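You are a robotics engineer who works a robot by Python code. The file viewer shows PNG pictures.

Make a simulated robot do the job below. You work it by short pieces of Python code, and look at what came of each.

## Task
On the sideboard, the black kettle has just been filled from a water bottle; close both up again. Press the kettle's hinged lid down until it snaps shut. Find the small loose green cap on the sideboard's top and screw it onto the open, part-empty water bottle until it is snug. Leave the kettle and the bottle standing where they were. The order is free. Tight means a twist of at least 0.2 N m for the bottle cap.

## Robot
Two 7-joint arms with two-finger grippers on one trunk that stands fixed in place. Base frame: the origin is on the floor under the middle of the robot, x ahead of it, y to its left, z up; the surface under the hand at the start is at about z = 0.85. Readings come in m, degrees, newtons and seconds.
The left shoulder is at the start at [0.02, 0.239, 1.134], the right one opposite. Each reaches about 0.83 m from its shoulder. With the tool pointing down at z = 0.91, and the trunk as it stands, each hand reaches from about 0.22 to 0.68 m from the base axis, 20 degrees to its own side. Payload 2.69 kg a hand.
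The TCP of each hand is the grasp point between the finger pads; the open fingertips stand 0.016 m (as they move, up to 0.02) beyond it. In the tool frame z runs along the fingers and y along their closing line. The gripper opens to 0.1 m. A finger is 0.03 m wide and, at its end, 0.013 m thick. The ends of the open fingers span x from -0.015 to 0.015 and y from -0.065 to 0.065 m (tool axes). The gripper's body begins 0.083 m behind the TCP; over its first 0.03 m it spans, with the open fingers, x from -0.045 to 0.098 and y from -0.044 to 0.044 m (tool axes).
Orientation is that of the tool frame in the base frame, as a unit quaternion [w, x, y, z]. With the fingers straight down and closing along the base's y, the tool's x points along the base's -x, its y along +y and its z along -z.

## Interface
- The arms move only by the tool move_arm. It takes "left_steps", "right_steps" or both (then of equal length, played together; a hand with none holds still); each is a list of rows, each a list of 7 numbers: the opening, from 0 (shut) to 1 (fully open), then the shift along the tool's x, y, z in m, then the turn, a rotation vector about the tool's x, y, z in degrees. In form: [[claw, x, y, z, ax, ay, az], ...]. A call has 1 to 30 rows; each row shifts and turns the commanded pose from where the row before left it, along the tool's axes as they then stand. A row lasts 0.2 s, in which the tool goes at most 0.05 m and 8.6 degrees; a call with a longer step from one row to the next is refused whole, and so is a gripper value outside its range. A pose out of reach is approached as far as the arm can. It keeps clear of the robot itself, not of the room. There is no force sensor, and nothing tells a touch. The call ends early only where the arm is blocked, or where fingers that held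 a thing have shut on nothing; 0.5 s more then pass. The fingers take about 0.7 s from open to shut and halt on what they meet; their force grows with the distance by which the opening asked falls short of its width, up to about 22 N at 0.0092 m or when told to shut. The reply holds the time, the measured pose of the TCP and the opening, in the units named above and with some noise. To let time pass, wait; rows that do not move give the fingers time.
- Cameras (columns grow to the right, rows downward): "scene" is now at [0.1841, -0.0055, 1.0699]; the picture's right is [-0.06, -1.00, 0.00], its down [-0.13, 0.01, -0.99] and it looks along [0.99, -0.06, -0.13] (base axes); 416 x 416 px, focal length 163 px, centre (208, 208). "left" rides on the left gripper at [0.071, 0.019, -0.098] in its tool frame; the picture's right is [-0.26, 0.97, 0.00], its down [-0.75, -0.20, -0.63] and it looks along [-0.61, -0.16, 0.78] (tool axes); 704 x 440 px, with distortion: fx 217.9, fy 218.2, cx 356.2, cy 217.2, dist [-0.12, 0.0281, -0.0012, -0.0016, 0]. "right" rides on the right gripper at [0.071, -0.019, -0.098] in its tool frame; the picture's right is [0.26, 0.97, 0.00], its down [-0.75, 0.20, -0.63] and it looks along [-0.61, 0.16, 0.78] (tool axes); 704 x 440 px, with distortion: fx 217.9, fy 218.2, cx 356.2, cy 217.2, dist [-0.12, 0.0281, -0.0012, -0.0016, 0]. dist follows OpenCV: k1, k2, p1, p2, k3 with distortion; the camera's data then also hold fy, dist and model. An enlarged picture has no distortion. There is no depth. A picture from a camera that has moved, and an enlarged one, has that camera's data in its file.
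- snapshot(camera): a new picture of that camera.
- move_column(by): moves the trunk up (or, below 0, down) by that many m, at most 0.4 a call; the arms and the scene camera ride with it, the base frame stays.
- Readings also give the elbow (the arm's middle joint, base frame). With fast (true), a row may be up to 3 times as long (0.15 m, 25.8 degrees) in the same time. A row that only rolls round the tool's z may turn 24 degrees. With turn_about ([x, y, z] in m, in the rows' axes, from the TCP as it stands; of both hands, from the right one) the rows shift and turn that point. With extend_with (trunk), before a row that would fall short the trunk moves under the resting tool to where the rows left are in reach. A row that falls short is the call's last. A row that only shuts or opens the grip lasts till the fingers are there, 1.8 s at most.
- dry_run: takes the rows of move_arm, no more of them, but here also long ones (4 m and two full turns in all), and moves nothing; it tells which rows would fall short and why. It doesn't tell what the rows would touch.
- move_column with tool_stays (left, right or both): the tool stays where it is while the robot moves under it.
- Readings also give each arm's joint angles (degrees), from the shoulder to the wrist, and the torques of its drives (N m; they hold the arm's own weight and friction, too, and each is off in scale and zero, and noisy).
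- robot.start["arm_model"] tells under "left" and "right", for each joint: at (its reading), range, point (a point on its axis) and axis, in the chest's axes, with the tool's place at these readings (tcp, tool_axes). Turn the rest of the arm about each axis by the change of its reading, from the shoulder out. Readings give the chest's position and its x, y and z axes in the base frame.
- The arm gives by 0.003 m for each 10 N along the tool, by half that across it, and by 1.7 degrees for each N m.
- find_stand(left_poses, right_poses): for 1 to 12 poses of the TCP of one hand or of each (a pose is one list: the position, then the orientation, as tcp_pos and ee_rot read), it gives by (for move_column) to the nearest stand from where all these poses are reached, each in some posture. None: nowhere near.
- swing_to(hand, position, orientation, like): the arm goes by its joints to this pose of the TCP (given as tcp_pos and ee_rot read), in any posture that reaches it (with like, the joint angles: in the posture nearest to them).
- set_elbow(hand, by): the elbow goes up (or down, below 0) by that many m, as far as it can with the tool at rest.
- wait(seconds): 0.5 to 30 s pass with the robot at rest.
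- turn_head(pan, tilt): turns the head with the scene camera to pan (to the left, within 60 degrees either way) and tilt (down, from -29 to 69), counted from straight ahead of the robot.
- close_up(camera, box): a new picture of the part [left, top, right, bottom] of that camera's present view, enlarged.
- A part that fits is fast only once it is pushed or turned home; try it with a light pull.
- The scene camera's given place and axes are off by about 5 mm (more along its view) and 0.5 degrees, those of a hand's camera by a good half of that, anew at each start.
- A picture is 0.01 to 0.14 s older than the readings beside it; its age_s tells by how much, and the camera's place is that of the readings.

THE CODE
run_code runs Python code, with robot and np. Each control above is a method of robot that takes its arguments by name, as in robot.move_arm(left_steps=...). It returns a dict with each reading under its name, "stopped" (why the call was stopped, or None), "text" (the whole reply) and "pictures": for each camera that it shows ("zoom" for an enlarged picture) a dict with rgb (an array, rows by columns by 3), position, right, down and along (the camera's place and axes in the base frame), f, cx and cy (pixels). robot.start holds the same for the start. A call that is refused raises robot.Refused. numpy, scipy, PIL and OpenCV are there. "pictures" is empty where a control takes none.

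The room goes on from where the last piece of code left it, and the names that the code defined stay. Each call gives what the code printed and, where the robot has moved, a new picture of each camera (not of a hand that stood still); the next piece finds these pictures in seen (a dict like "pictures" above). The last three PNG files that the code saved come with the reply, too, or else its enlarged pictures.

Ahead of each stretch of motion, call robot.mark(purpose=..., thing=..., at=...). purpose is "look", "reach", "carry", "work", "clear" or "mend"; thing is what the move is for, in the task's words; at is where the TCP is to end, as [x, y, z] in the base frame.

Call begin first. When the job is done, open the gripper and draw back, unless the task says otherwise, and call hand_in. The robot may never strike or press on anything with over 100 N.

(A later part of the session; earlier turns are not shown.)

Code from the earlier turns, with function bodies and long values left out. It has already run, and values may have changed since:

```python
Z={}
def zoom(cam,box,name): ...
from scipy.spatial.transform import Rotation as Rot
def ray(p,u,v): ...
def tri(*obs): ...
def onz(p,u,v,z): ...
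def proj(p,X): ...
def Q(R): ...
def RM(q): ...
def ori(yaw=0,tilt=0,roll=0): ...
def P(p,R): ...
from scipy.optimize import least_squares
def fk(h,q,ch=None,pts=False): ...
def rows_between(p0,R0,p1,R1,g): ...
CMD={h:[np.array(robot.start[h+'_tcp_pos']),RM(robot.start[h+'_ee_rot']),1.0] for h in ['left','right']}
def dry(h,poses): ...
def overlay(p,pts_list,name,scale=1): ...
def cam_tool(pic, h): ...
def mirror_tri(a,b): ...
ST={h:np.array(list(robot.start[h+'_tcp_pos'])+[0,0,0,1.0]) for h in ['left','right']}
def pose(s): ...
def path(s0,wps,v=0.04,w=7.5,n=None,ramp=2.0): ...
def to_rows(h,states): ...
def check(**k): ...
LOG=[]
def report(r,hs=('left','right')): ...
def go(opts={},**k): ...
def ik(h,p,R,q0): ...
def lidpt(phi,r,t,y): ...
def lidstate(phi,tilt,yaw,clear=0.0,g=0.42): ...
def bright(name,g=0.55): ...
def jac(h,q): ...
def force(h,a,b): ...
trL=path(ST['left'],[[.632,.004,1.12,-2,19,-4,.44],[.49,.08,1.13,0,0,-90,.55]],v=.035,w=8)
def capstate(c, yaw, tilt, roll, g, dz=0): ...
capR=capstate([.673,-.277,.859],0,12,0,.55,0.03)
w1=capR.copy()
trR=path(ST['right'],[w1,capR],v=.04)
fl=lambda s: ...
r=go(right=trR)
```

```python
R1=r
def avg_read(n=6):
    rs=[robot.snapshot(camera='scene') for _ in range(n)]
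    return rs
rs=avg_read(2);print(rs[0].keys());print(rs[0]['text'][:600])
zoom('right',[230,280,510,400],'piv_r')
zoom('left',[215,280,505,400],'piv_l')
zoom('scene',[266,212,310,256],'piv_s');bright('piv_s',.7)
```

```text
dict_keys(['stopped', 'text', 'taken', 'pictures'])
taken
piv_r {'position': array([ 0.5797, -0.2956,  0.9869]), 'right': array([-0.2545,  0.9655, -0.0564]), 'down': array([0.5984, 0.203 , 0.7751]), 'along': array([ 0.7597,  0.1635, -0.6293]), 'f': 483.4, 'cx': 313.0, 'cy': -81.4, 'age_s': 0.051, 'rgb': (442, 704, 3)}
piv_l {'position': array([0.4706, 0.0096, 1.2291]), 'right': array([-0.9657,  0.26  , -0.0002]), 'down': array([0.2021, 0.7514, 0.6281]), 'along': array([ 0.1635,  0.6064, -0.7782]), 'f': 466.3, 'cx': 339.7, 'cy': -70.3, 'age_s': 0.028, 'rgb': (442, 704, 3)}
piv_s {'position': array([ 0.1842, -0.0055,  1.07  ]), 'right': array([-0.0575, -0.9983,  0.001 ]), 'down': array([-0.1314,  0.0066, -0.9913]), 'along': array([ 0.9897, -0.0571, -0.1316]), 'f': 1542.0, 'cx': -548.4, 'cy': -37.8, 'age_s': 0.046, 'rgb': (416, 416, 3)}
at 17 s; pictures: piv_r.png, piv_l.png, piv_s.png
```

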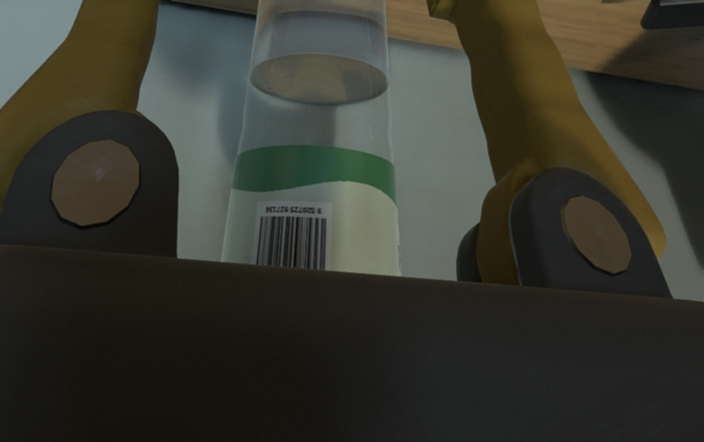

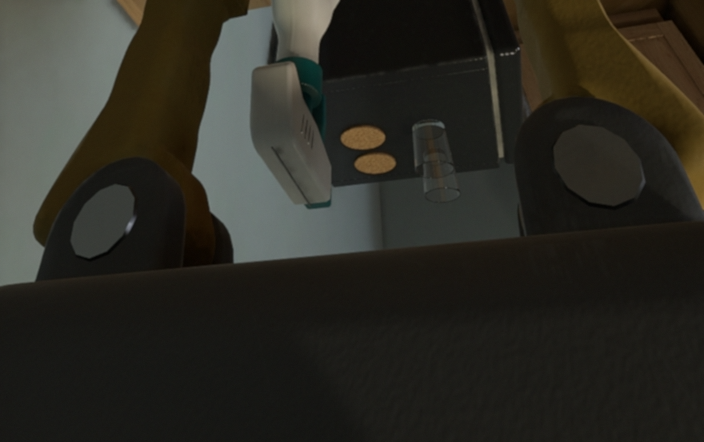

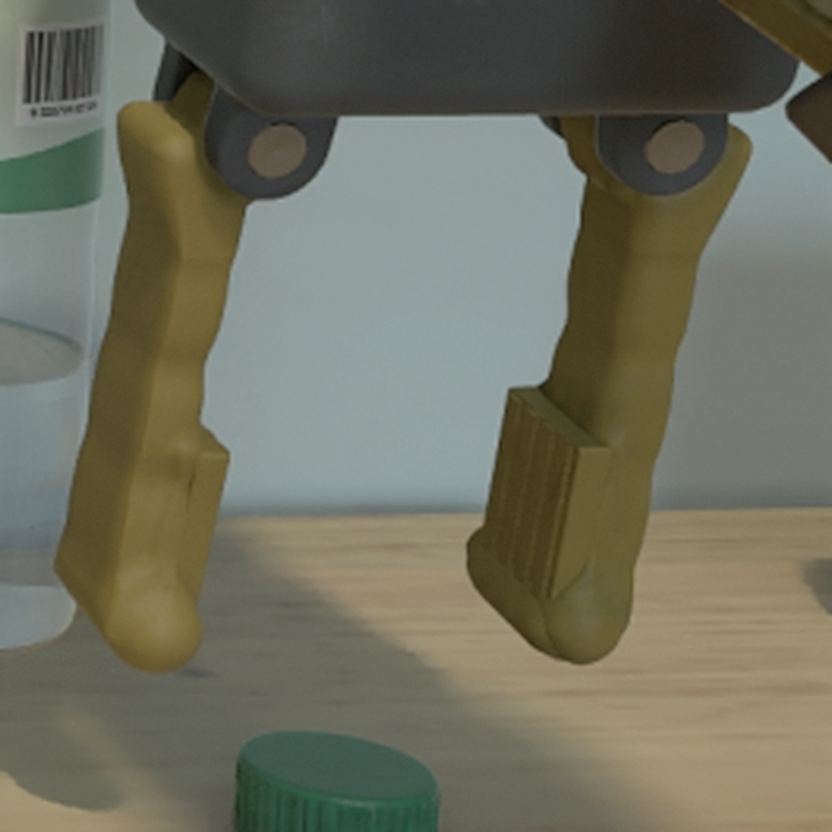

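```python
def mount(h):
    s=1 if h=='left' else -1
    a=np.radians(15);b=np.radians(38.9)
    right=np.array([-s*np.sin(a),np.cos(a),0]);rad=np.array([np.cos(a),s*np.sin(a),0])
    along=-np.sin(b)*rad+np.array([0,0,np.cos(b)]);down=np.cross(along,right)
    return np.array([.0705,s*.019,-.098]),np.stack([right,down,along],1)
def camR(p):
    M=np.stack([p['right'],p['down'],p['along']],1);u,_,vt=np.linalg.svd(M);return u@vt
def tool_from_cam(p,h):
    t,Rm=mount(h);R=camR(p)@Rm.T;return np.array(p['position'])-R@t,R
Z['a78']=dict(Z['lid0']);Z['a78'].update(f=969.3,cx=273.4,cy=344.7)
# frames: name -> (hand, picture giving the pose, tcp reading)
FR={'r0':('right','b_r',robot.start['right_tcp_pos']),'l0':('left','k_l',robot.start['left_tcp_pos']),'l1':('left','ring_l',LOG[0]['left_tcp_pos']),
    'l2':('left','cap_l',LOG[1]['left_tcp_pos']),'r1':('right','c_r1',R1['right_tcp_pos']),'l3':('left','piv_l',R1['left_tcp_pos'])}
for k,(h,pn,t) in FR.items():print(k,(tool_from_cam(Z[pn],h)[0]-t)*1000)
# observations: (picture, frame of camera or 'scene', u, v, point); point = world name or (frame, feature, sign)
OB=[('c_s','scene',206,191,'cap'),('b_r','r0',278,65,'cap'),('cap_l','l2',330,259,'cap'),('c_r1','r1',365,154,'cap'),('piv_s','scene',169,384,'cap'),
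 ('n_s','scene',220,125,'ring'),('n_r','r0',352,258,'ring'),('ring_l','l1',328,240,'ring'),
 ('b_r','r0',234,146,'knot'),('c_r1','r1',257,303,'knot'),('c_s','scene',120,133,'knot'),
 ('k_s2','scene',126,59,'lidA'),('lid_l','l0',488,336,'lidA'),('k_s2','scene',281,61,'lidB'),('lid_l','l0',157,390,'lidB'),
 ('lid0l','l2',232,30,'spout'),('lid0','scene',199,224,'spout'),('k_l','l0',280,154,'spout'),('k_r','r0',429,166,'spout'),
 ('piv_r','r1',95,182,('r1','piv',-1)),('piv_r','r1',598,234,('r1','piv',1)),
 ('piv_l','l3',102,221,('l3','piv',-1)),('piv_l','l3',600,165,('l3','piv',1)),
 ('piv_s','scene',139,76,('r1','piv',1)),('piv_s','scene',338,74,('r1','piv',-1)),
 ('a78','scene',112,8,('l2','piv',1)),('a78','scene',268,11,('l2','piv',-1)),
 ('piv_s','scene',114.5,226,('r1','pad55',1)),('piv_s','scene',289.5,223.5,('r1','pad55',-1)),
 ('c_r1','r1',189,291,('r1','pad55',-1)),('c_r1','r1',552,363,('r1','pad55',1))]
WP0={'cap':[.673,-.277,.862],'ring':[.783,-.246,1.05],'knot':[.735,-.28,.85],'lidA':[.718,.042,1.152],'lidB':[.718,-.04,1.152],'spout':[.592,0,1.045]}
GF0={'piv':[.012,.03,-.076],'pad55':[.012,.028,-.02]}
def bundle():
    names=[('cam',c,6) for c in('scene','left','right')]+[('fr',k,6) for k in FR]+[('w',k,3) for k in WP0]+[('g',k,3) for k in GF0]
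    idx={};n=0
    for a,b,m in names:idx[a,b]=slice(n,n+m);n+=m
    x0=np.zeros(n)
    for k,v in WP0.items():x0[idx['w',k]]=v
    for k,v in GF0.items():x0[idx['g',k]]=v
    T0={k:tool_from_cam(Z[pn],h) for k,(h,pn,t) in FR.items()}
    def frame(x,k):
        d=x[idx['fr',k]];return T0[k][0]+d[:3],Rot.from_rotvec(d[3:]).as_matrix()@T0[k][1]
    def cam(x,pn,k):
        if k=='scene':
            d=x[idx['cam','scene']];Rr=camR(Z[pn]);return Z[pn]['position']+Rr@d[:3],Rr@Rot.from_rotvec(d[3:]).as_matrix()
        h=FR[k][0];d=x[idx['cam',h]];p,R=frame(x,k);t,Rm=mount(h);return p+R@(t+Rm@d[:3]),R@Rm@Rot.from_rotvec(d[3:]).as_matrix()
    def res(x,show=False):
        o=[]
        for pn,k,u,v,pt in OB:
            if isinstance(pt,str):X=x[idx['w',pt]]
            else:
                p,R=frame(x,pt[0]);X=p+R@(x[idx['g',pt[1]]]*[1,pt[2],1])
            c,Rr=cam(x,pn,k);Y=Rr.T@(X-c);pp=Z[pn]
            e=np.array([pp['cx']+pp['f']*Y[0]/Y[2]-u,pp['cy']+pp['f']*Y[1]/Y[2]-v])
            if show:print(pn,pt,e.round(1),(e/pp['f']*Y[2]*1000).round(2))
            o+=list(e/(3 if pt=='spout' else 1.5))
        o+=list(x[idx['cam','scene']]/[.003,.003,.006,.006,.006,.006])
        for h in('left','right'):o+=list(x[idx['cam',h]]/[.002,.002,.003,.004,.004,.004])
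        for k in FR:o+=list(x[idx['fr',k]]/[.001,.001,.001,.002,.002,.002])
        return np.array(o)
    s=least_squares(res,x0,x_scale=.001,loss='soft_l1',f_scale=2);res(s.x,True)
    return s.x,idx,frame,cam
BX,BI,Bframe,Bcam=bundle()
for k,v in BI.items():print(k,BX[v])
p,R=Bframe(BX,'r1');print('tool',p,'cap in tool',R.T@(BX[BI['w','cap']]-p),'world offset',BX[BI['w','cap']]-p)
```

```text
r0 [-1.5894  0.7623  0.7392]
l0 [1.7626 0.1823 0.9099]
l1 [-0.1688  0.4969  1.7773]
l2 [0.0015 0.2674 0.2987]
r1 [-1.2715  0.6114  3.2837]
l3 [-0.0884  0.5847 -1.7893]
c_s cap [0.3 0.4] [0.09 0.11]
b_r cap [ 0.6 -0.4] [ 0.43 -0.28]
cap_l cap [ 0. -0.] [ 0.   -0.01]
c_r1 cap [-0.1  0.4] [-0.03  0.09]
piv_s cap [-0.1 -0.2] [-0.04 -0.07]
n_s ring [0.4 0.1] [0.11 0.02]
n_r ring [0.2 0.3] [0.05 0.07]
ring_l ring [ 0.  -0.1] [ 0.   -0.01]
b_r knot [-0.5 -0.9] [-0.36 -0.64]
c_r1 knot [0.  0.3] [0.01 0.11]
c_s knot [-0.2  0.1] [-0.06  0.02]
k_s2 lidA [ 1.  -0.4] [ 0.5  -0.19]
lid_l lidA [ 0.4 -0.2] [ 0.09 -0.04]
k_s2 lidB [-0.9  0.4] [-0.48  0.2 ]
lid_l lidB [-0.4  0.1] [-0.09  0.03]
lid0l spout [-0.5  0.2] [-0.09  0.03]
lid0 spout [-2.3 -0.6] [-0.68 -0.19]
k_l spout [-1.  -0.2] [-0.65 -0.12]
k_r spout [-2.7 -1.2] [-1.88 -0.82]
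piv_r ('r1', 'piv', -1) [ 0.2 -0.9] [ 0.02 -0.1 ]
piv_r ('r1', 'piv', 1) [0.4 0.9] [0.05 0.12]
piv_l ('l3', 'piv', -1) [0.1 0.2] [0.02 0.03]
piv_l ('l3', 'piv', 1) [-0.1 -0.1] [-0.01 -0.01]
piv_s ('r1', 'piv', 1) [-0.5 -0.5] [-0.14 -0.14]
piv_s ('r1', 'piv', -1) [-0.4 -0. ] [-0.14 -0.  ]
a78 ('l2', 'piv', 1) [0.4 1.3] [0.15 0.51]
a78 ('l2', 'piv', -1) [-0.1 -0.9] [-0.02 -0.38]
piv_s ('r1', 'pad55', 1) [ 0.5 -0.1] [ 0.16 -0.03]
piv_s ('r1', 'pad55', -1) [ 0.3 -0. ] [ 0.08 -0.01]
c_r1 ('r1', 'pad55', -1) [-0.3 -0.7] [-0.05 -0.11]
c_r1 ('r1', 'pad55', 1) [-0.6  0.7] [-0.1   0.11]
('cam', 'scene') [-0.0012 -0.0024  0.0053  0.0007  0.0031 -0.0043]
('cam', 'left') [-0.0015  0.0002 -0.      0.0013 -0.0018  0.0006]
('cam', 'right') [-0.0036 -0.0021 -0.0007  0.0019 -0.001   0.0031]
('fr', 'r0') [-0.0004 -0.0001 -0.0004 -0.0005  0.001   0.    ]
('fr', 'l0') [-0.0002 -0.0001  0.     -0.0003  0.0002 -0.0002]
('fr', 'l1') [-0.      0.0001 -0.0003  0.0003  0.0001  0.    ]
('fr', 'l2') [-0.0001  0.0001  0.0003  0.0003  0.      0.0001]
('fr', 'r1') [ 0.0006 -0.0002  0.      0.0002 -0.0006  0.0001]
('fr', 'l3') [ 0. -0.  0.  0. -0. -0.]
('w', 'cap') [ 0.6706 -0.2767  0.8644]
('w', 'ring') [ 0.7814 -0.2481  1.0495]
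('w', 'knot') [ 0.748  -0.2908  0.851 ]
('w', 'lidA') [0.7159 0.0409 1.1532]
('w', 'lidB') [ 0.7157 -0.0394  1.153 ]
('w', 'spout') [0.5905 0.0014 1.0458]
('g', 'piv') [ 0.0112  0.0319 -0.0737]
('g', 'pad55') [ 0.009   0.0292 -0.0198]
tool [ 0.6702 -0.2767  0.9064] cap in tool [ 0.0087 -0.      0.0411] world offset [ 0.0004 -0.0001 -0.042 ]
at 17 s; pictures: none, as the robot has not moved
```

```python
def fix(p,c):
    # picture with calibrated camera pose
    if isinstance(p,str):p=Z[p]
    d=BX[BI['cam',c]];Rr=camR(p);q=dict(p);q['position']=p['position']+Rr@d[:3];R2=Rr@Rot.from_rotvec(d[3:]).as_matrix()
    q['right'],q['down'],q['along']=R2.T;return q
def intool(p,h):
    if isinstance(p,str):p=Z[p]
    t,Rm=mount(h);q=dict(p);q['position']=t;q['right'],q['down'],q['along']=Rm.T;return fix(q,h)
def bview(pn,k):
    c,Rr=Bcam(BX,pn,k);q=dict(Z[pn]);q['position']=c;q['right'],q['down'],q['along']=Rr.T;return q
p,R=Bframe(BX,'r1')
vs,vr=bview('piv_s','scene'),bview('c_r1','r1')
for a,b in [((76.5,312.5),(178,185)),((293.5,309),(538,266))]:
    X,e=tri((vs,*a),(vr,*b));print(X,R.T@(X-p),e)
def circ(c,r,n=60,R=np.eye(3)):
    a=np.linspace(0,2*np.pi,n,endpoint=False);return np.array(c)+np.stack([r*np.cos(a),r*np.sin(a),0*a],1)@R.T
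C=BX[BI['w','cap']]
pl=[(circ(C,.0158),'red'),(circ(C-[0,0,.013],.0158),'yellow')]
overlay(bview('cap_l','l2'),pl,'o1',2);overlay(vr,pl,'o2',2);overlay(bview('c_s','scene'),pl,'o3',2)
```

```text
[ 0.7273 -0.2995  0.8527] [-0.0441 -0.0229  0.0647] [0.0274 0.0274]
[ 0.6187 -0.2733  0.9237] [ 0.0465  0.0035 -0.028 ] [0.0149 0.0149]
at 17 s; pictures: o1.png, o2.png, o3.png
```

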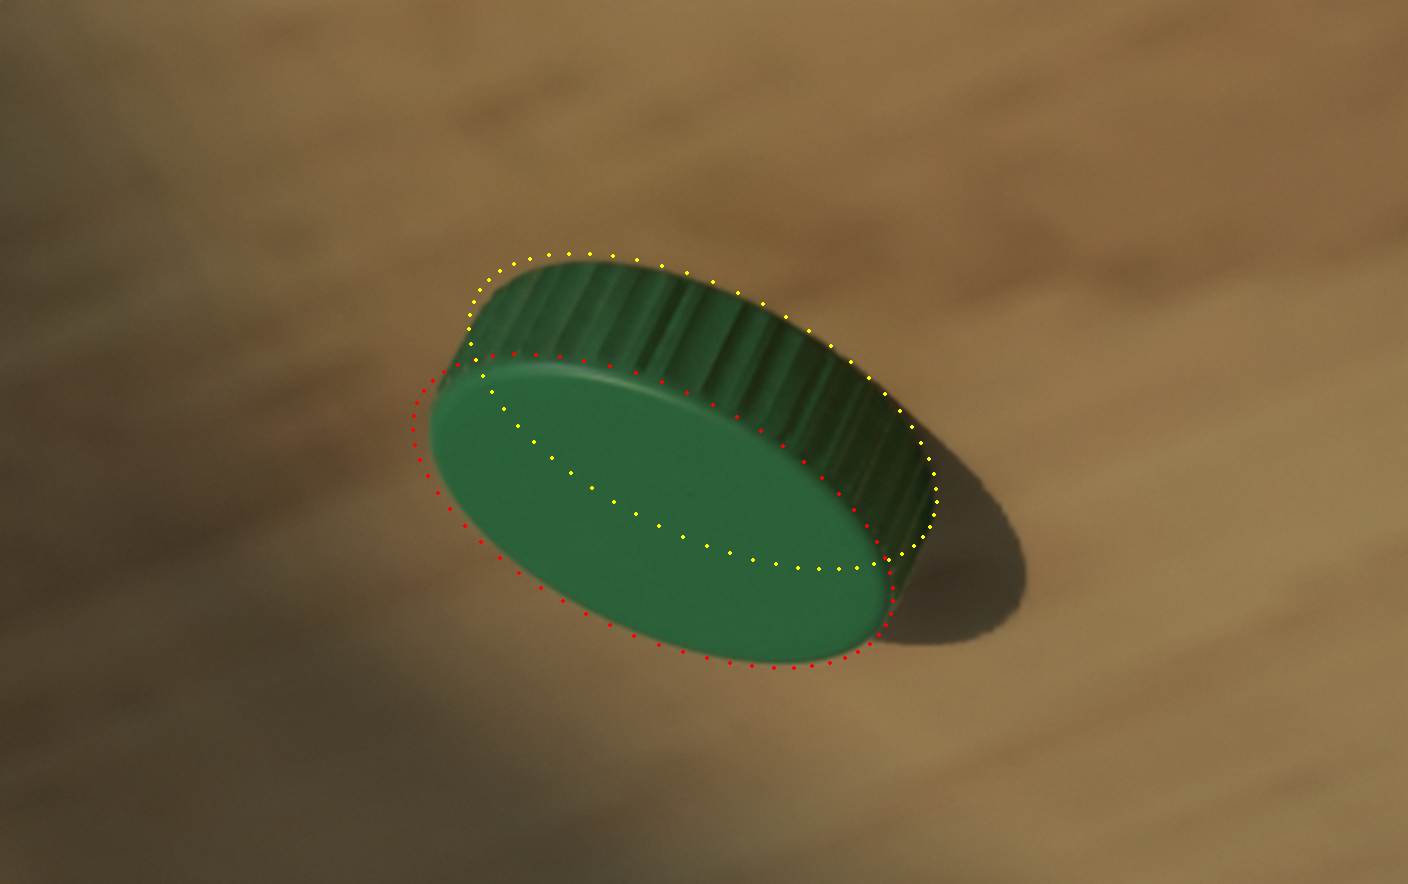

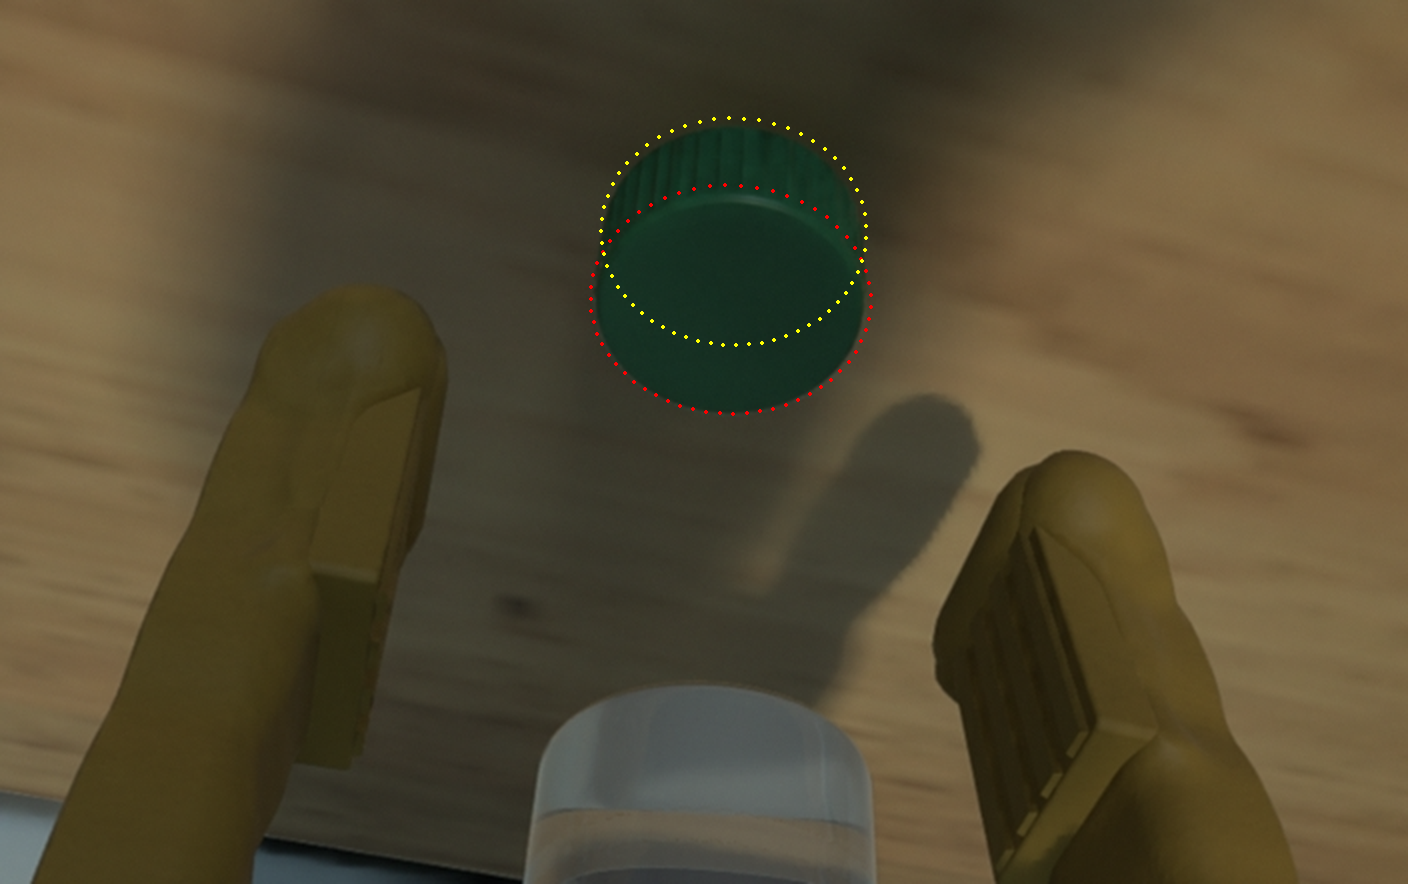

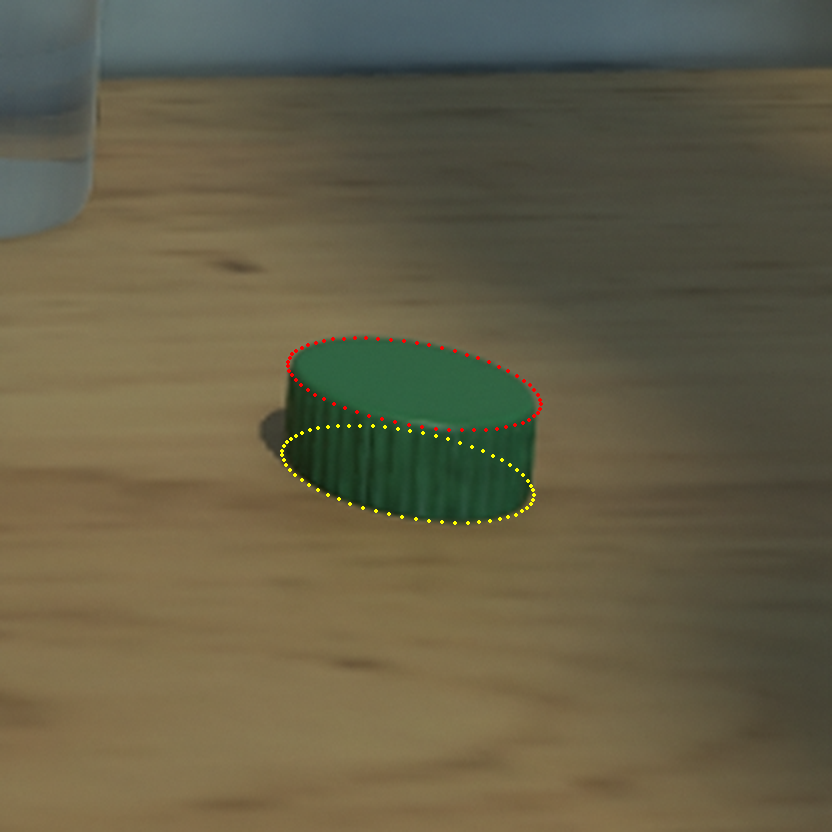

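```python
for a,b in [((76.5,312.5),(538,266)),((293.5,309),(178,185))]:
    X,e=tri((vs,*a),(vr,*b));print(X,R.T@(X-p),e)
for a,b in [((276,298),(209,195)),((255,195),(175,384))]:
    X,e=tri((vs,*a),(vr,*b));print('pad',X,R.T@(X-p),e)
print('table',C[2]-.013)
```

```text
[ 0.6659 -0.2406  0.892 ] [0.0072 0.036  0.0131] [0.0004 0.0004]
[ 0.6654 -0.3138  0.8925] [ 0.0078 -0.0371  0.0126] [0.0009 0.0009]
pad [ 0.6633 -0.3071  0.8965] [ 0.0089 -0.0304  0.0082] [0. 0.]
pad [ 0.6773 -0.3058  0.9277] [-0.0115 -0.0292 -0.0192] [0.0002 0.0002]
table 0.8513871847543432
at 17 s; pictures: none, as the robot has not moved
```

```python
ST['left'][2]+=.0015;CMD['left'][0]=ST['left'][:3].copy()
s=ST['right'].copy();s[0]+=.0007;s[2]-=.0325;s[6]=.48
tr=path(ST['right'],[s],n=4)
check(right=tr)
r=go(right=tr);print(force('right',R1,r));R2=r
zoom('scene',[262,226,306,270],'a');bright('a',.7)
zoom('right',[270,120,450,260],'b');bright('b',.7)
print(tool_from_cam(Z['b'],'right')[0])
```

```text
right_steps 4 max step 0.0123 0.0
every row is in reach
t 18.4 stopped None chest [0.0209, -0.0004, 1.1346] [0.9998, 0.0, -0.0175]
right tcp [ 0.6714 -0.2761  0.8728] err mm [0.5 0.9 3.1] rot err [-0.01 -0.17  0.11] gap 0.0481
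   q [107.6, 3.8, -0.6, 46.8, 0.4, -47.6, -4.2] tau [19.7, -0.84, -0.05, -6.11, 0.07, 0.41, -0.04] elbow [0.3354, -0.2617, 1.2008]
[ 2.0703  0.0323 -2.3209]
a {'position': array([ 0.1844, -0.0055,  1.07  ]), 'right': array([-0.0575, -0.9983,  0.001 ]), 'down': array([-0.1316,  0.0066, -0.9913]), 'along': array([ 0.9896, -0.0571, -0.1317]), 'f': 1542.0, 'cx': -510.5, 'cy': -170.2, 'age_s': 0.042, 'rgb': (416, 416, 3)}
b {'position': array([ 0.5818, -0.2941,  0.9525]), 'right': array([-0.2556,  0.9653, -0.0544]), 'down': array([0.601 , 0.2027, 0.7732]), 'along': array([ 0.7573,  0.165 , -0.6319]), 'f': 660.6, 'cx': 338.5, 'cy': 308.0, 'age_s': 0.046, 'rgb': (442, 704, 3)}
[ 0.6714 -0.2748  0.8717]
at 18 s; pictures: scene, right, a.png, b.png
```

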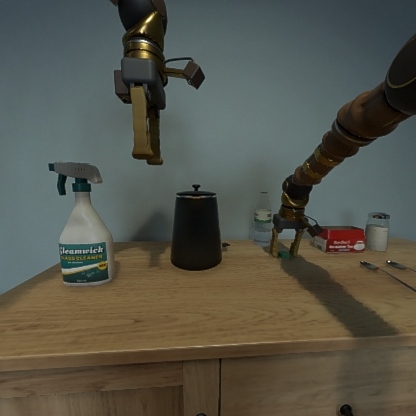

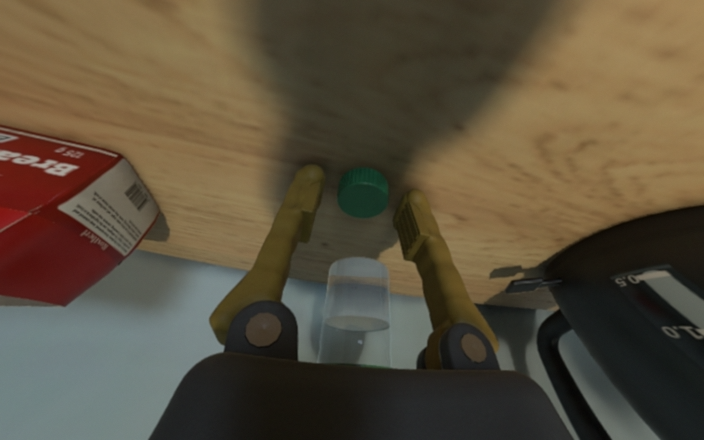

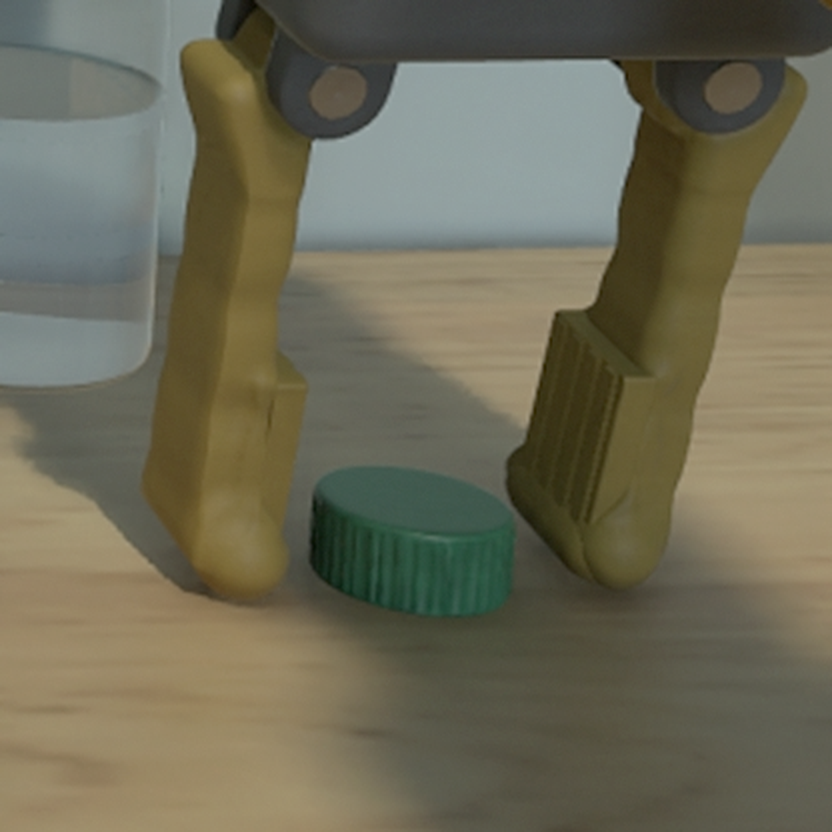

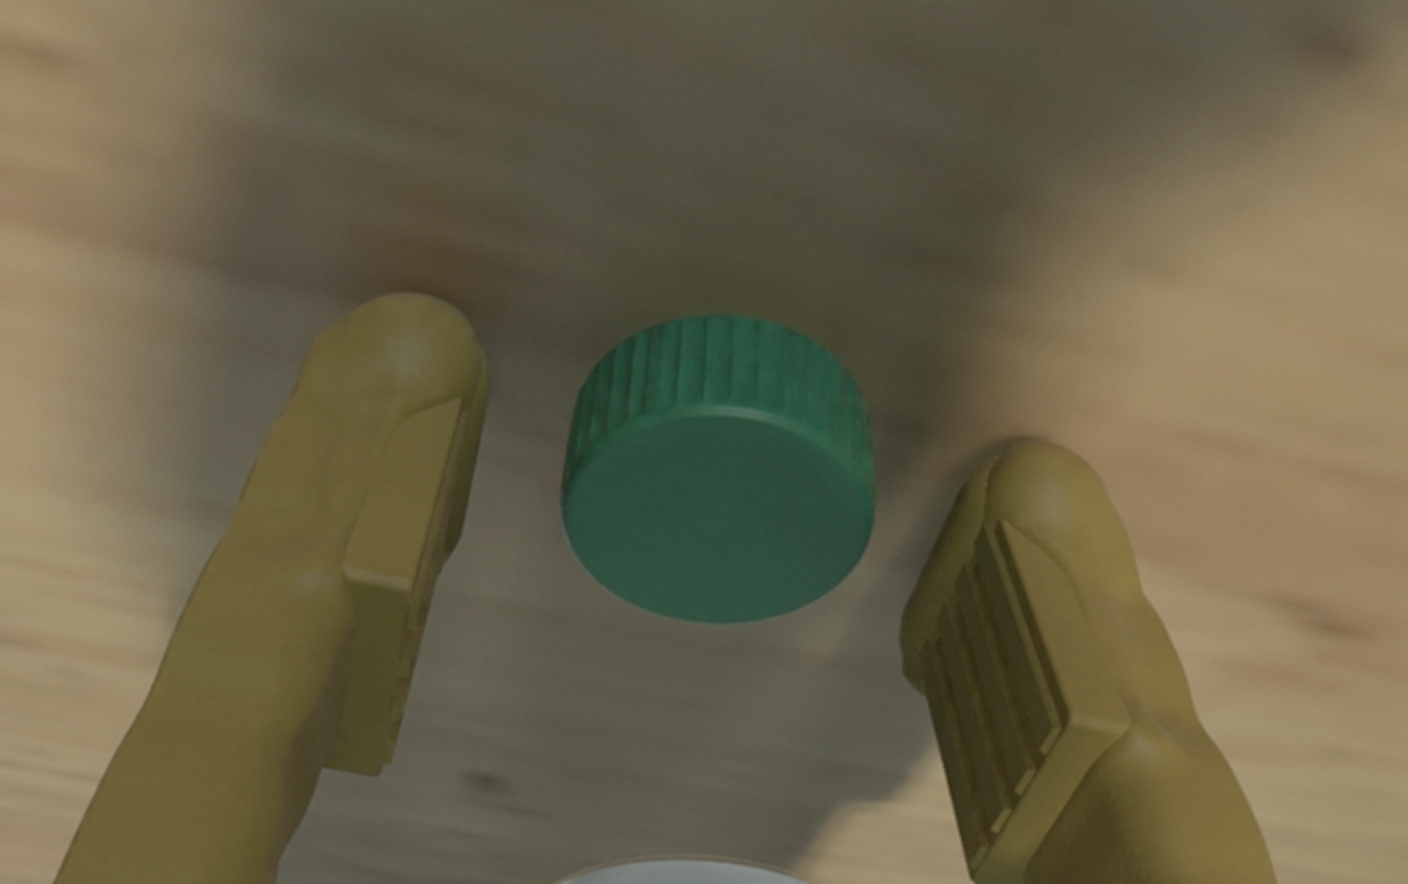

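```python
s=ST['right'].copy();s[6]=.24
r=go(right=[s]);print(force('right',R1,r))
zoom('scene',[262,226,306,270],'a');bright('a',.7)
zoom('right',[270,120,450,260],'b')
```

```text
t 19.3 stopped None chest [0.0209, -0.0004, 1.1346] [0.9998, 0.0, -0.0174]
right tcp [ 0.6728 -0.277   0.8727] err mm [1.9 0.  3. ] rot err [-0.02 -0.06  0.23] gap 0.0294
   q [107.2, 3.8, -0.5, 46.0, 0.4, -48.1, -4.2] tau [20.22, -0.23, -0.02, -5.98, 0.0, 0.37, -0.06] elbow [0.3351, -0.2598, 1.2028]
[ 0.8305 -0.5645 -1.077 ]
a {'position': array([ 0.1843, -0.0055,  1.07  ]), 'right': array([-0.0575, -0.9983,  0.001 ]), 'down': array([-0.1315,  0.0066, -0.9913]), 'along': array([ 0.9896, -0.0571, -0.1317]), 'f': 1542.0, 'cx': -510.5, 'cy': -170.2, 'age_s': 0.021, 'rgb': (416, 416, 3)}
b {'position': array([ 0.5821, -0.2951,  0.9525]), 'right': array([-0.2557,  0.9653, -0.0536]), 'down': array([0.6011, 0.2022, 0.7732]), 'along': array([ 0.7572,  0.1654, -0.6319]), 'f': 660.6, 'cx': 338.5, 'cy': 308.0, 'age_s': 0.025, 'rgb': (442, 704, 3)}
at 19 s; pictures: scene, right, a.png, b.png
```

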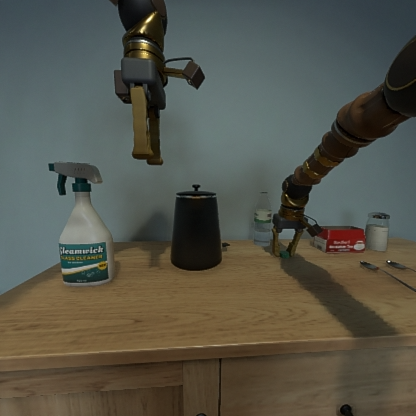

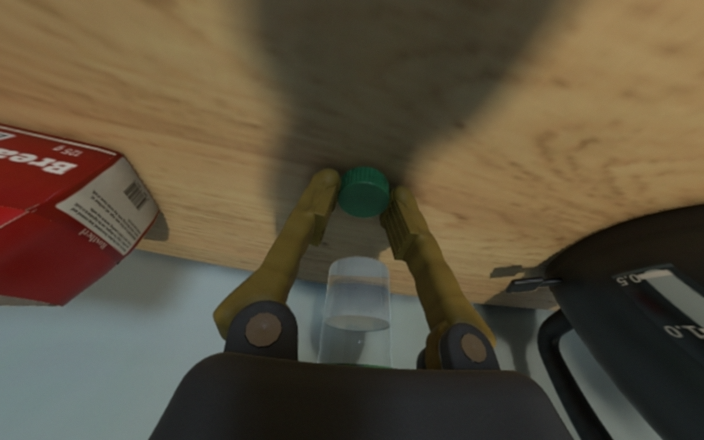

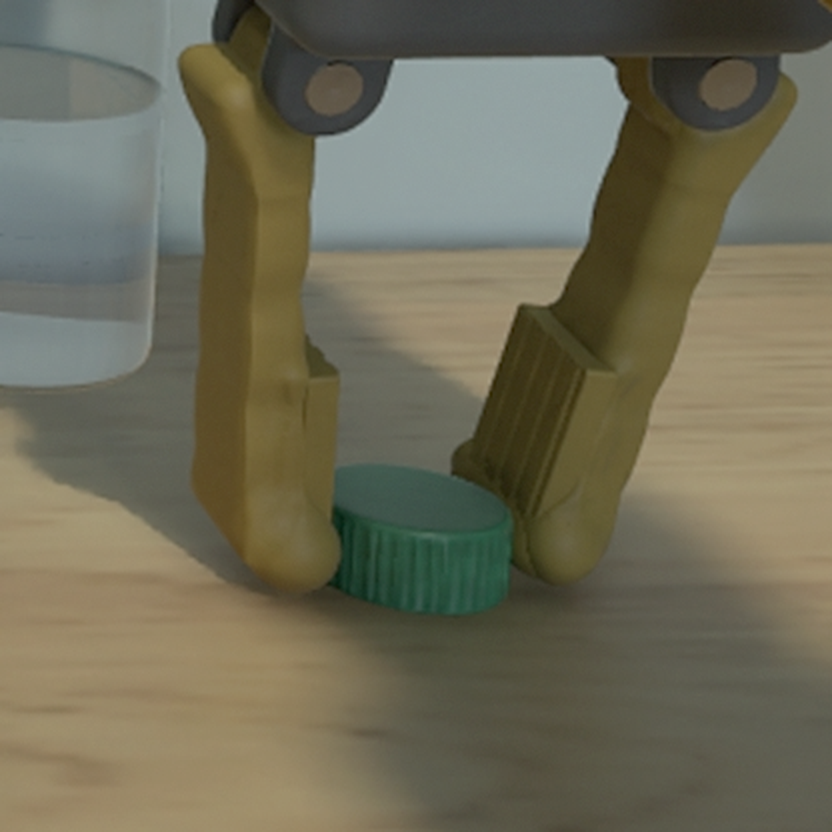

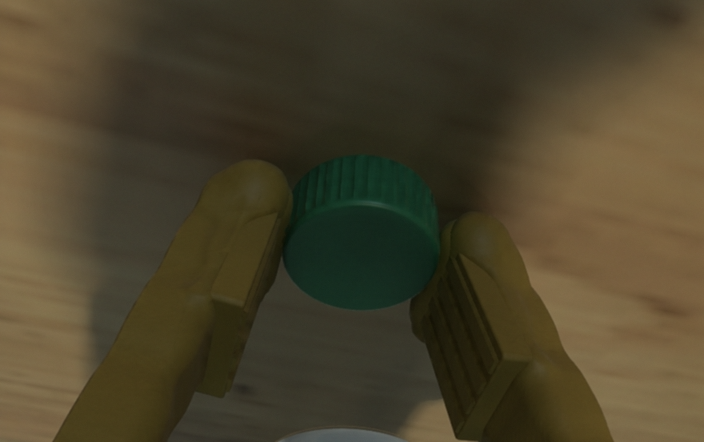

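```python
s0=ST['right'].copy()
e=s0.copy();e[:3]=[.484,-.068,s0[2]+.0025];e[3]=12
a=s0.copy();a[:3]+=[-.02,.012,.028];a[3]=1
b=e.copy();b[:3]+=[.012,-.014,.026];b[3]=11
trR=path(s0,[a,b,e],v=.032)
check(right=trR)
# left hand's later poses (right hand is still far away)
pk=np.array([.485,-.067,.872,0,0,-115,.5])
up=np.array([.485,-.03,1.11,0,0,-115,.5])
poses=[pose(pk),pose(up)]+[pose(np.r_[.485,-.03,1.08,0,0,ro,.5]) for ro in range(-115,220,30)]
print(dry('left',poses)['text'])
for xy in [(.485,-.05),(.47,-.06),(.485,-.067)]:
    poses=[pose(pk),pose(np.r_[xy,1.11,0,0,-115,.5])]+[pose(np.r_[xy,1.08,0,0,ro,.5]) for ro in range(-115,220,30)]
    print(xy,dry('left',poses)['text'])
```

```text
right_steps 12 max step 0.0311 1.45
every row is in reach
every row is in reach
(0.485, -0.05) every row is in reach
(0.47, -0.06) every row is in reach
(0.485, -0.067) every row is in reach
at 19 s; pictures: scene
```

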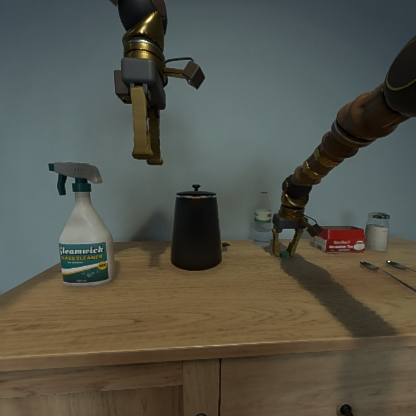

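```python
e[2]=s0[2]+.001
trR=path(s0,[a,b,e],v=.032)
robot.mark(purpose='carry',thing="small loose green cap",at=fl(e))
r=go(right=trR)
print(proj(r['pictures']['scene'],e[:3]))
zoom('scene',[197,255,267,325],'a');bright('a',.7)
zoom('right',[270,120,450,260],'b')
print(tool_from_cam(Z['b'],'right')[0])
```

```text
t 22.9 stopped None chest [0.0206, -0.0003, 1.1344] [0.9999, 0.0, -0.0172]
right tcp [ 0.4841 -0.0703  0.8717] err mm [ 0.1 -2.3  1. ] rot err [-0.06 -0.47 -0.01] gap 0.0294
   q [131.2, -9.6, 20.4, 101.9, -35.7, -19.2, 40.4] tau [13.91, 2.57, 1.26, -3.79, 0.06, 0.26, -0.06] elbow [0.2759, -0.1768, 1.3212]
Traceback (most recent call last):
  File "code25", line 5, in <module>
    print(proj(r['pictures']['scene'],e[:3]))
               ~~~~~~~~~~~~~^^^^^^^^^
KeyError: 'scene'
at 23 s; pictures: scene, right
```

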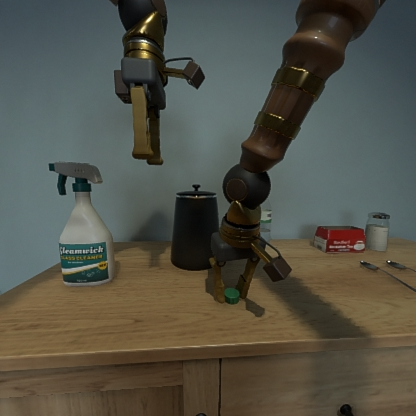

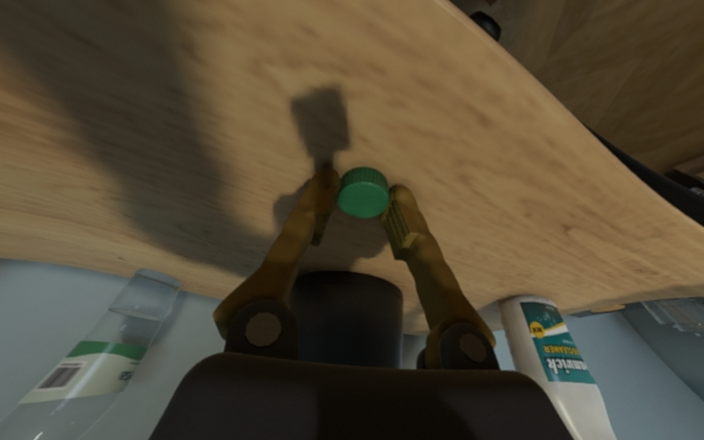

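```python
zoom('scene',[200,258,264,322],'a');bright('a',.7)
zoom('right',[270,120,450,260],'b')
print(tool_from_cam(Z['b'],'right')[0])
B0=BX[BI['w','ring']].copy()
pl=[(circ([B0[0],B0[1],z],rr),c) for z,rr,c in [(B0[2],.0152,'red'),(B0[2]+.0145,.0125,'red'),(.984,.0305,'yellow'),(.94,.0305,'yellow'),(.8514,.0305,'cyan')]]
overlay(bview('b_s','scene'),pl,'o1',2)
```

```text
a {'position': array([ 0.1841, -0.0054,  1.0699]), 'right': array([-0.0574, -0.9983,  0.001 ]), 'down': array([-0.1312,  0.0065, -0.9913]), 'along': array([ 0.9897, -0.0571, -0.1314]), 'f': 1060.1, 'cx': 52.0, 'cy': -325.0, 'age_s': 0.034, 'rgb': (416, 416, 3)}
b {'position': array([ 0.3992, -0.1061,  0.9537]), 'right': array([-0.4473,  0.8926, -0.0571]), 'down': array([0.5425, 0.3215, 0.776 ]), 'along': array([ 0.711 ,  0.3161, -0.628 ]), 'f': 660.6, 'cx': 338.5, 'cy': 308.0, 'age_s': 0.038, 'rgb': (442, 704, 3)}
[ 0.4834 -0.0689  0.8733]
at 23 s; pictures: a.png, b.png, o1.png
```

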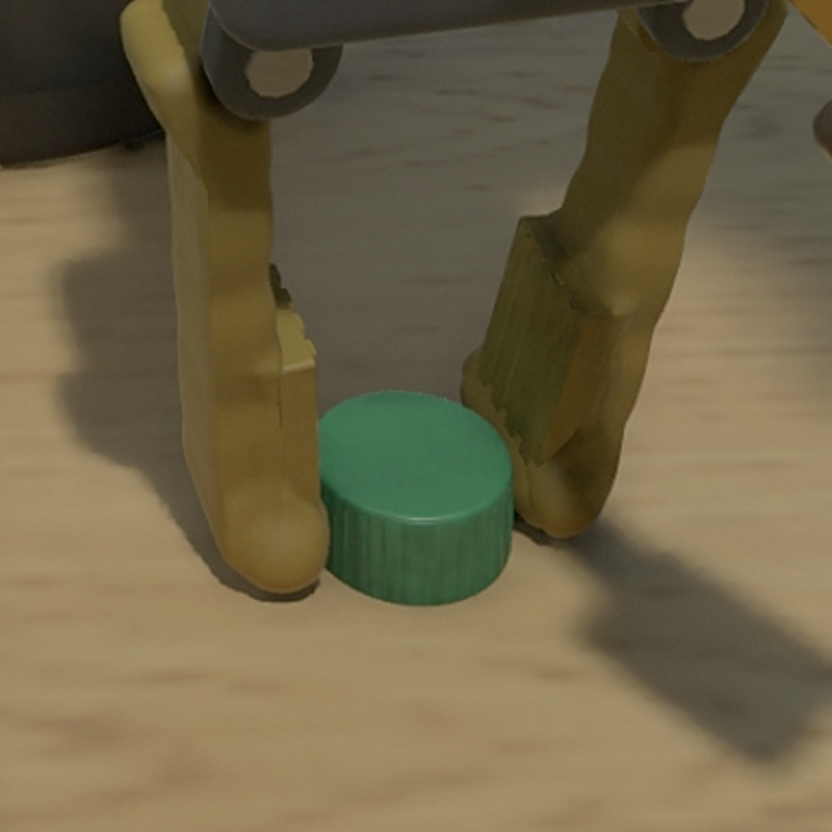

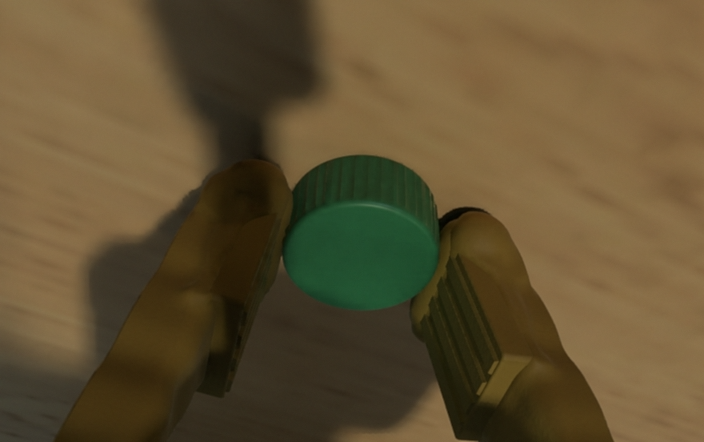

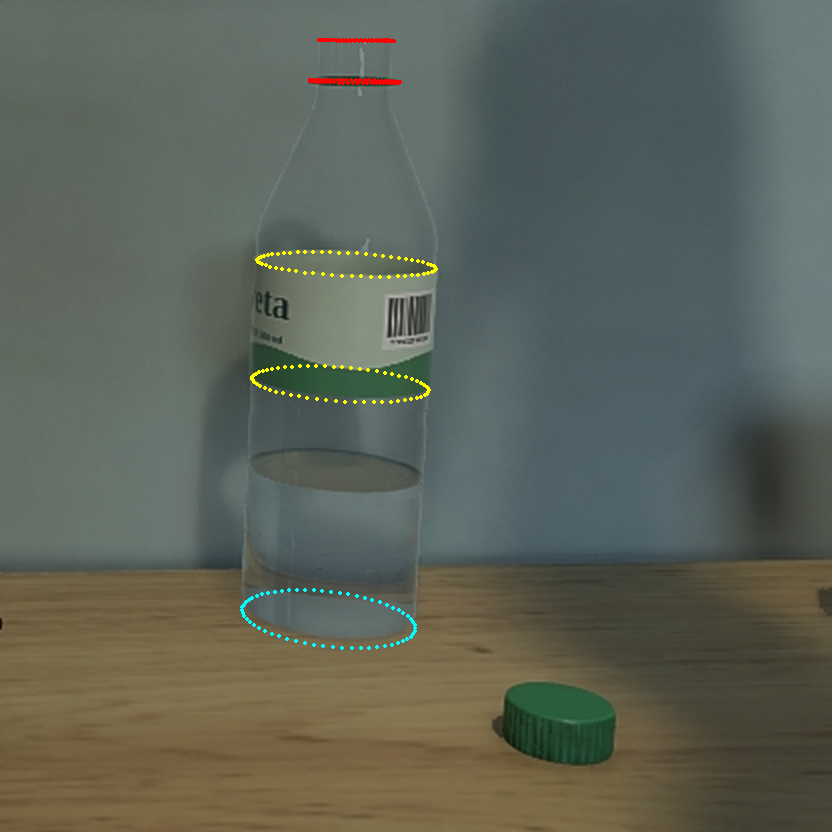

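```python
s1=ST['right'].copy();s1[6]=.46
GB=np.array([B0[0]+.004,B0[1],.957,0,72,0,1.0])
wa=s1.copy();wa[:3]+=[0,-.006,.035];wa[4]=14;wa[6]=.5
trR=path(s1,[wa,[.56,-.19,.96,5,42,0,.8],[.70,B0[1],.968,0,69,0,1.0],GB],v=.034,w=6.5)
check(right=np.r_[[s1],trR]);print(trR)
HOLD=np.array([.488,-.047,.957,45,72,0,1.0])
print(dry('right',[pose(x) for x in trR[::2]]+[pose(GB),pose([.65,-.235,.977,8,72,0]),pose([.53,-.13,.977,33,72,0]),pose(HOLD)])['text'])
```

```text
right_steps 17 max step 0.0317 6.06
every row is in reach
[[ 0.484  -0.0686  0.8788 12.     12.2657  0.      0.467 ]
 [ 0.484  -0.0728  0.9023 12.     13.6194  0.      0.4933]
 [ 0.4907 -0.0924  0.9251 11.2471 18.4561  0.      0.5611]
 [ 0.5042 -0.1177  0.9384  9.7945 24.0067  0.      0.6241]
 [ 0.5202 -0.1433  0.9479  8.1917 29.7131  0.      0.6836]
 [ 0.5382 -0.1677  0.955   6.5801 35.5501  0.      0.7409]
 [ 0.558  -0.1883  0.9597  5.1235 41.429   0.      0.795 ]
 [ 0.5798 -0.2042  0.9623  3.8787 47.3563  0.      0.8457]
 [ 0.6036 -0.2185  0.9644  2.6723 53.2922  0.      0.8941]
 [ 0.6306 -0.2316  0.9661  1.5159 59.2371  0.      0.9401]
 [ 0.6604 -0.2421  0.9673  0.5545 64.6132  0.      0.9782]
 [ 0.6915 -0.2478  0.968   0.0296 68.4016  0.      0.9988]
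 [ 0.7232 -0.2481  0.9669  0.     70.2487  0.      1.    ]
 [ 0.7546 -0.2481  0.9626  0.     71.5187  0.      1.    ]
 [ 0.7778 -0.2481  0.9584  0.     71.9683  0.      1.    ]
 [ 0.7854 -0.2481  0.957   0.     72.      0.      1.    ]]
every row is in reach
at 23 s; pictures: scene
```

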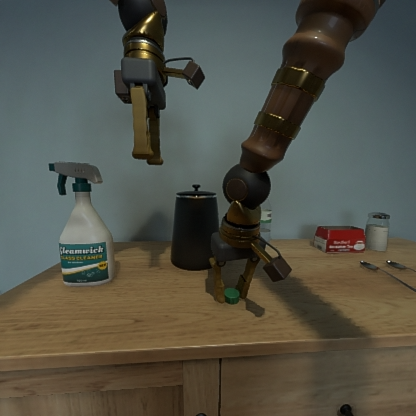

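```python
robot.mark(purpose='clear',thing="small loose green cap",at=fl(s1))
r=go(right=[s1])
robot.mark(purpose='reach',thing="open, part-empty water bottle",at=fl(GB))
r=go(right=trR);R3=r
zoom('scene',[210,275,254,319],'c_s2')
zoom('scene',[230,175,310,255],'a');bright('a',.7)
zoom('right',[220,90,500,290],'b_r2')
print(tool_from_cam(Z['b_r2'],'right')[0])
```

```text
t 23.4 stopped None chest [0.0206, -0.0007, 1.1344] [0.9999, 0.0, -0.0172]
right tcp [ 0.4846 -0.071   0.8719] err mm [ 0.6 -3.   1.2] rot err [ 0.04 -0.34  0.  ] gap 0.0454
   q [131.2, -9.5, 20.3, 101.9, -35.7, -19.4, 40.3] tau [14.37, 3.26, 2.09, -3.41, 0.16, 0.39, -0.08] elbow [0.276, -0.18, 1.3182]
t 27.3 stopped None chest [0.0209, -0.0004, 1.1346] [0.9998, 0.0, -0.0174]
right tcp [ 0.7835 -0.2491  0.957 ] err mm [-1.9 -1.   0. ] rot err [ 0.12 -0.59  0.23] gap 0.0972
   q [108.1, -7.5, -15.4, 62.8, -6.2, 27.8, 22.4] tau [19.89, 0.2, -2.04, -5.77, 0.26, 1.04, -0.01] elbow [0.336, -0.2058, 1.206]
c_s2 {'position': array([ 0.1843, -0.0055,  1.07  ]), 'right': array([-0.0574, -0.9983,  0.001 ]), 'down': array([-0.1315,  0.0066, -0.9913]), 'along': array([ 0.9897, -0.0571, -0.1317]), 'f': 1542.0, 'cx': -18.9, 'cy': -633.5, 'age_s': 0.023, 'rgb': (416, 416, 3)}
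a {'position': array([ 0.1843, -0.0055,  1.07  ]), 'right': array([-0.0574, -0.9983,  0.001 ]), 'down': array([-0.1315,  0.0066, -0.9913]), 'along': array([ 0.9897, -0.0571, -0.1317]), 'f': 848.1, 'cx': -114.4, 'cy': 171.6, 'age_s': 0.023, 'rgb': (416, 416, 3)}
b_r2 {'position': array([ 0.6679, -0.2673,  0.9193]), 'right': array([-0.0809,  0.9663, -0.2443]), 'down': array([-0.3755,  0.1975,  0.9055]), 'along': array([0.9233, 0.165 , 0.3468]), 'f': 443.1, 'cx': 341.1, 'cy': 282.6, 'age_s': 0.027, 'rgb': (442, 704, 3)}
[ 0.7824 -0.248   0.9574]
at 27 s; pictures: scene, right, c_s2.png, a.png, b_r2.png
```

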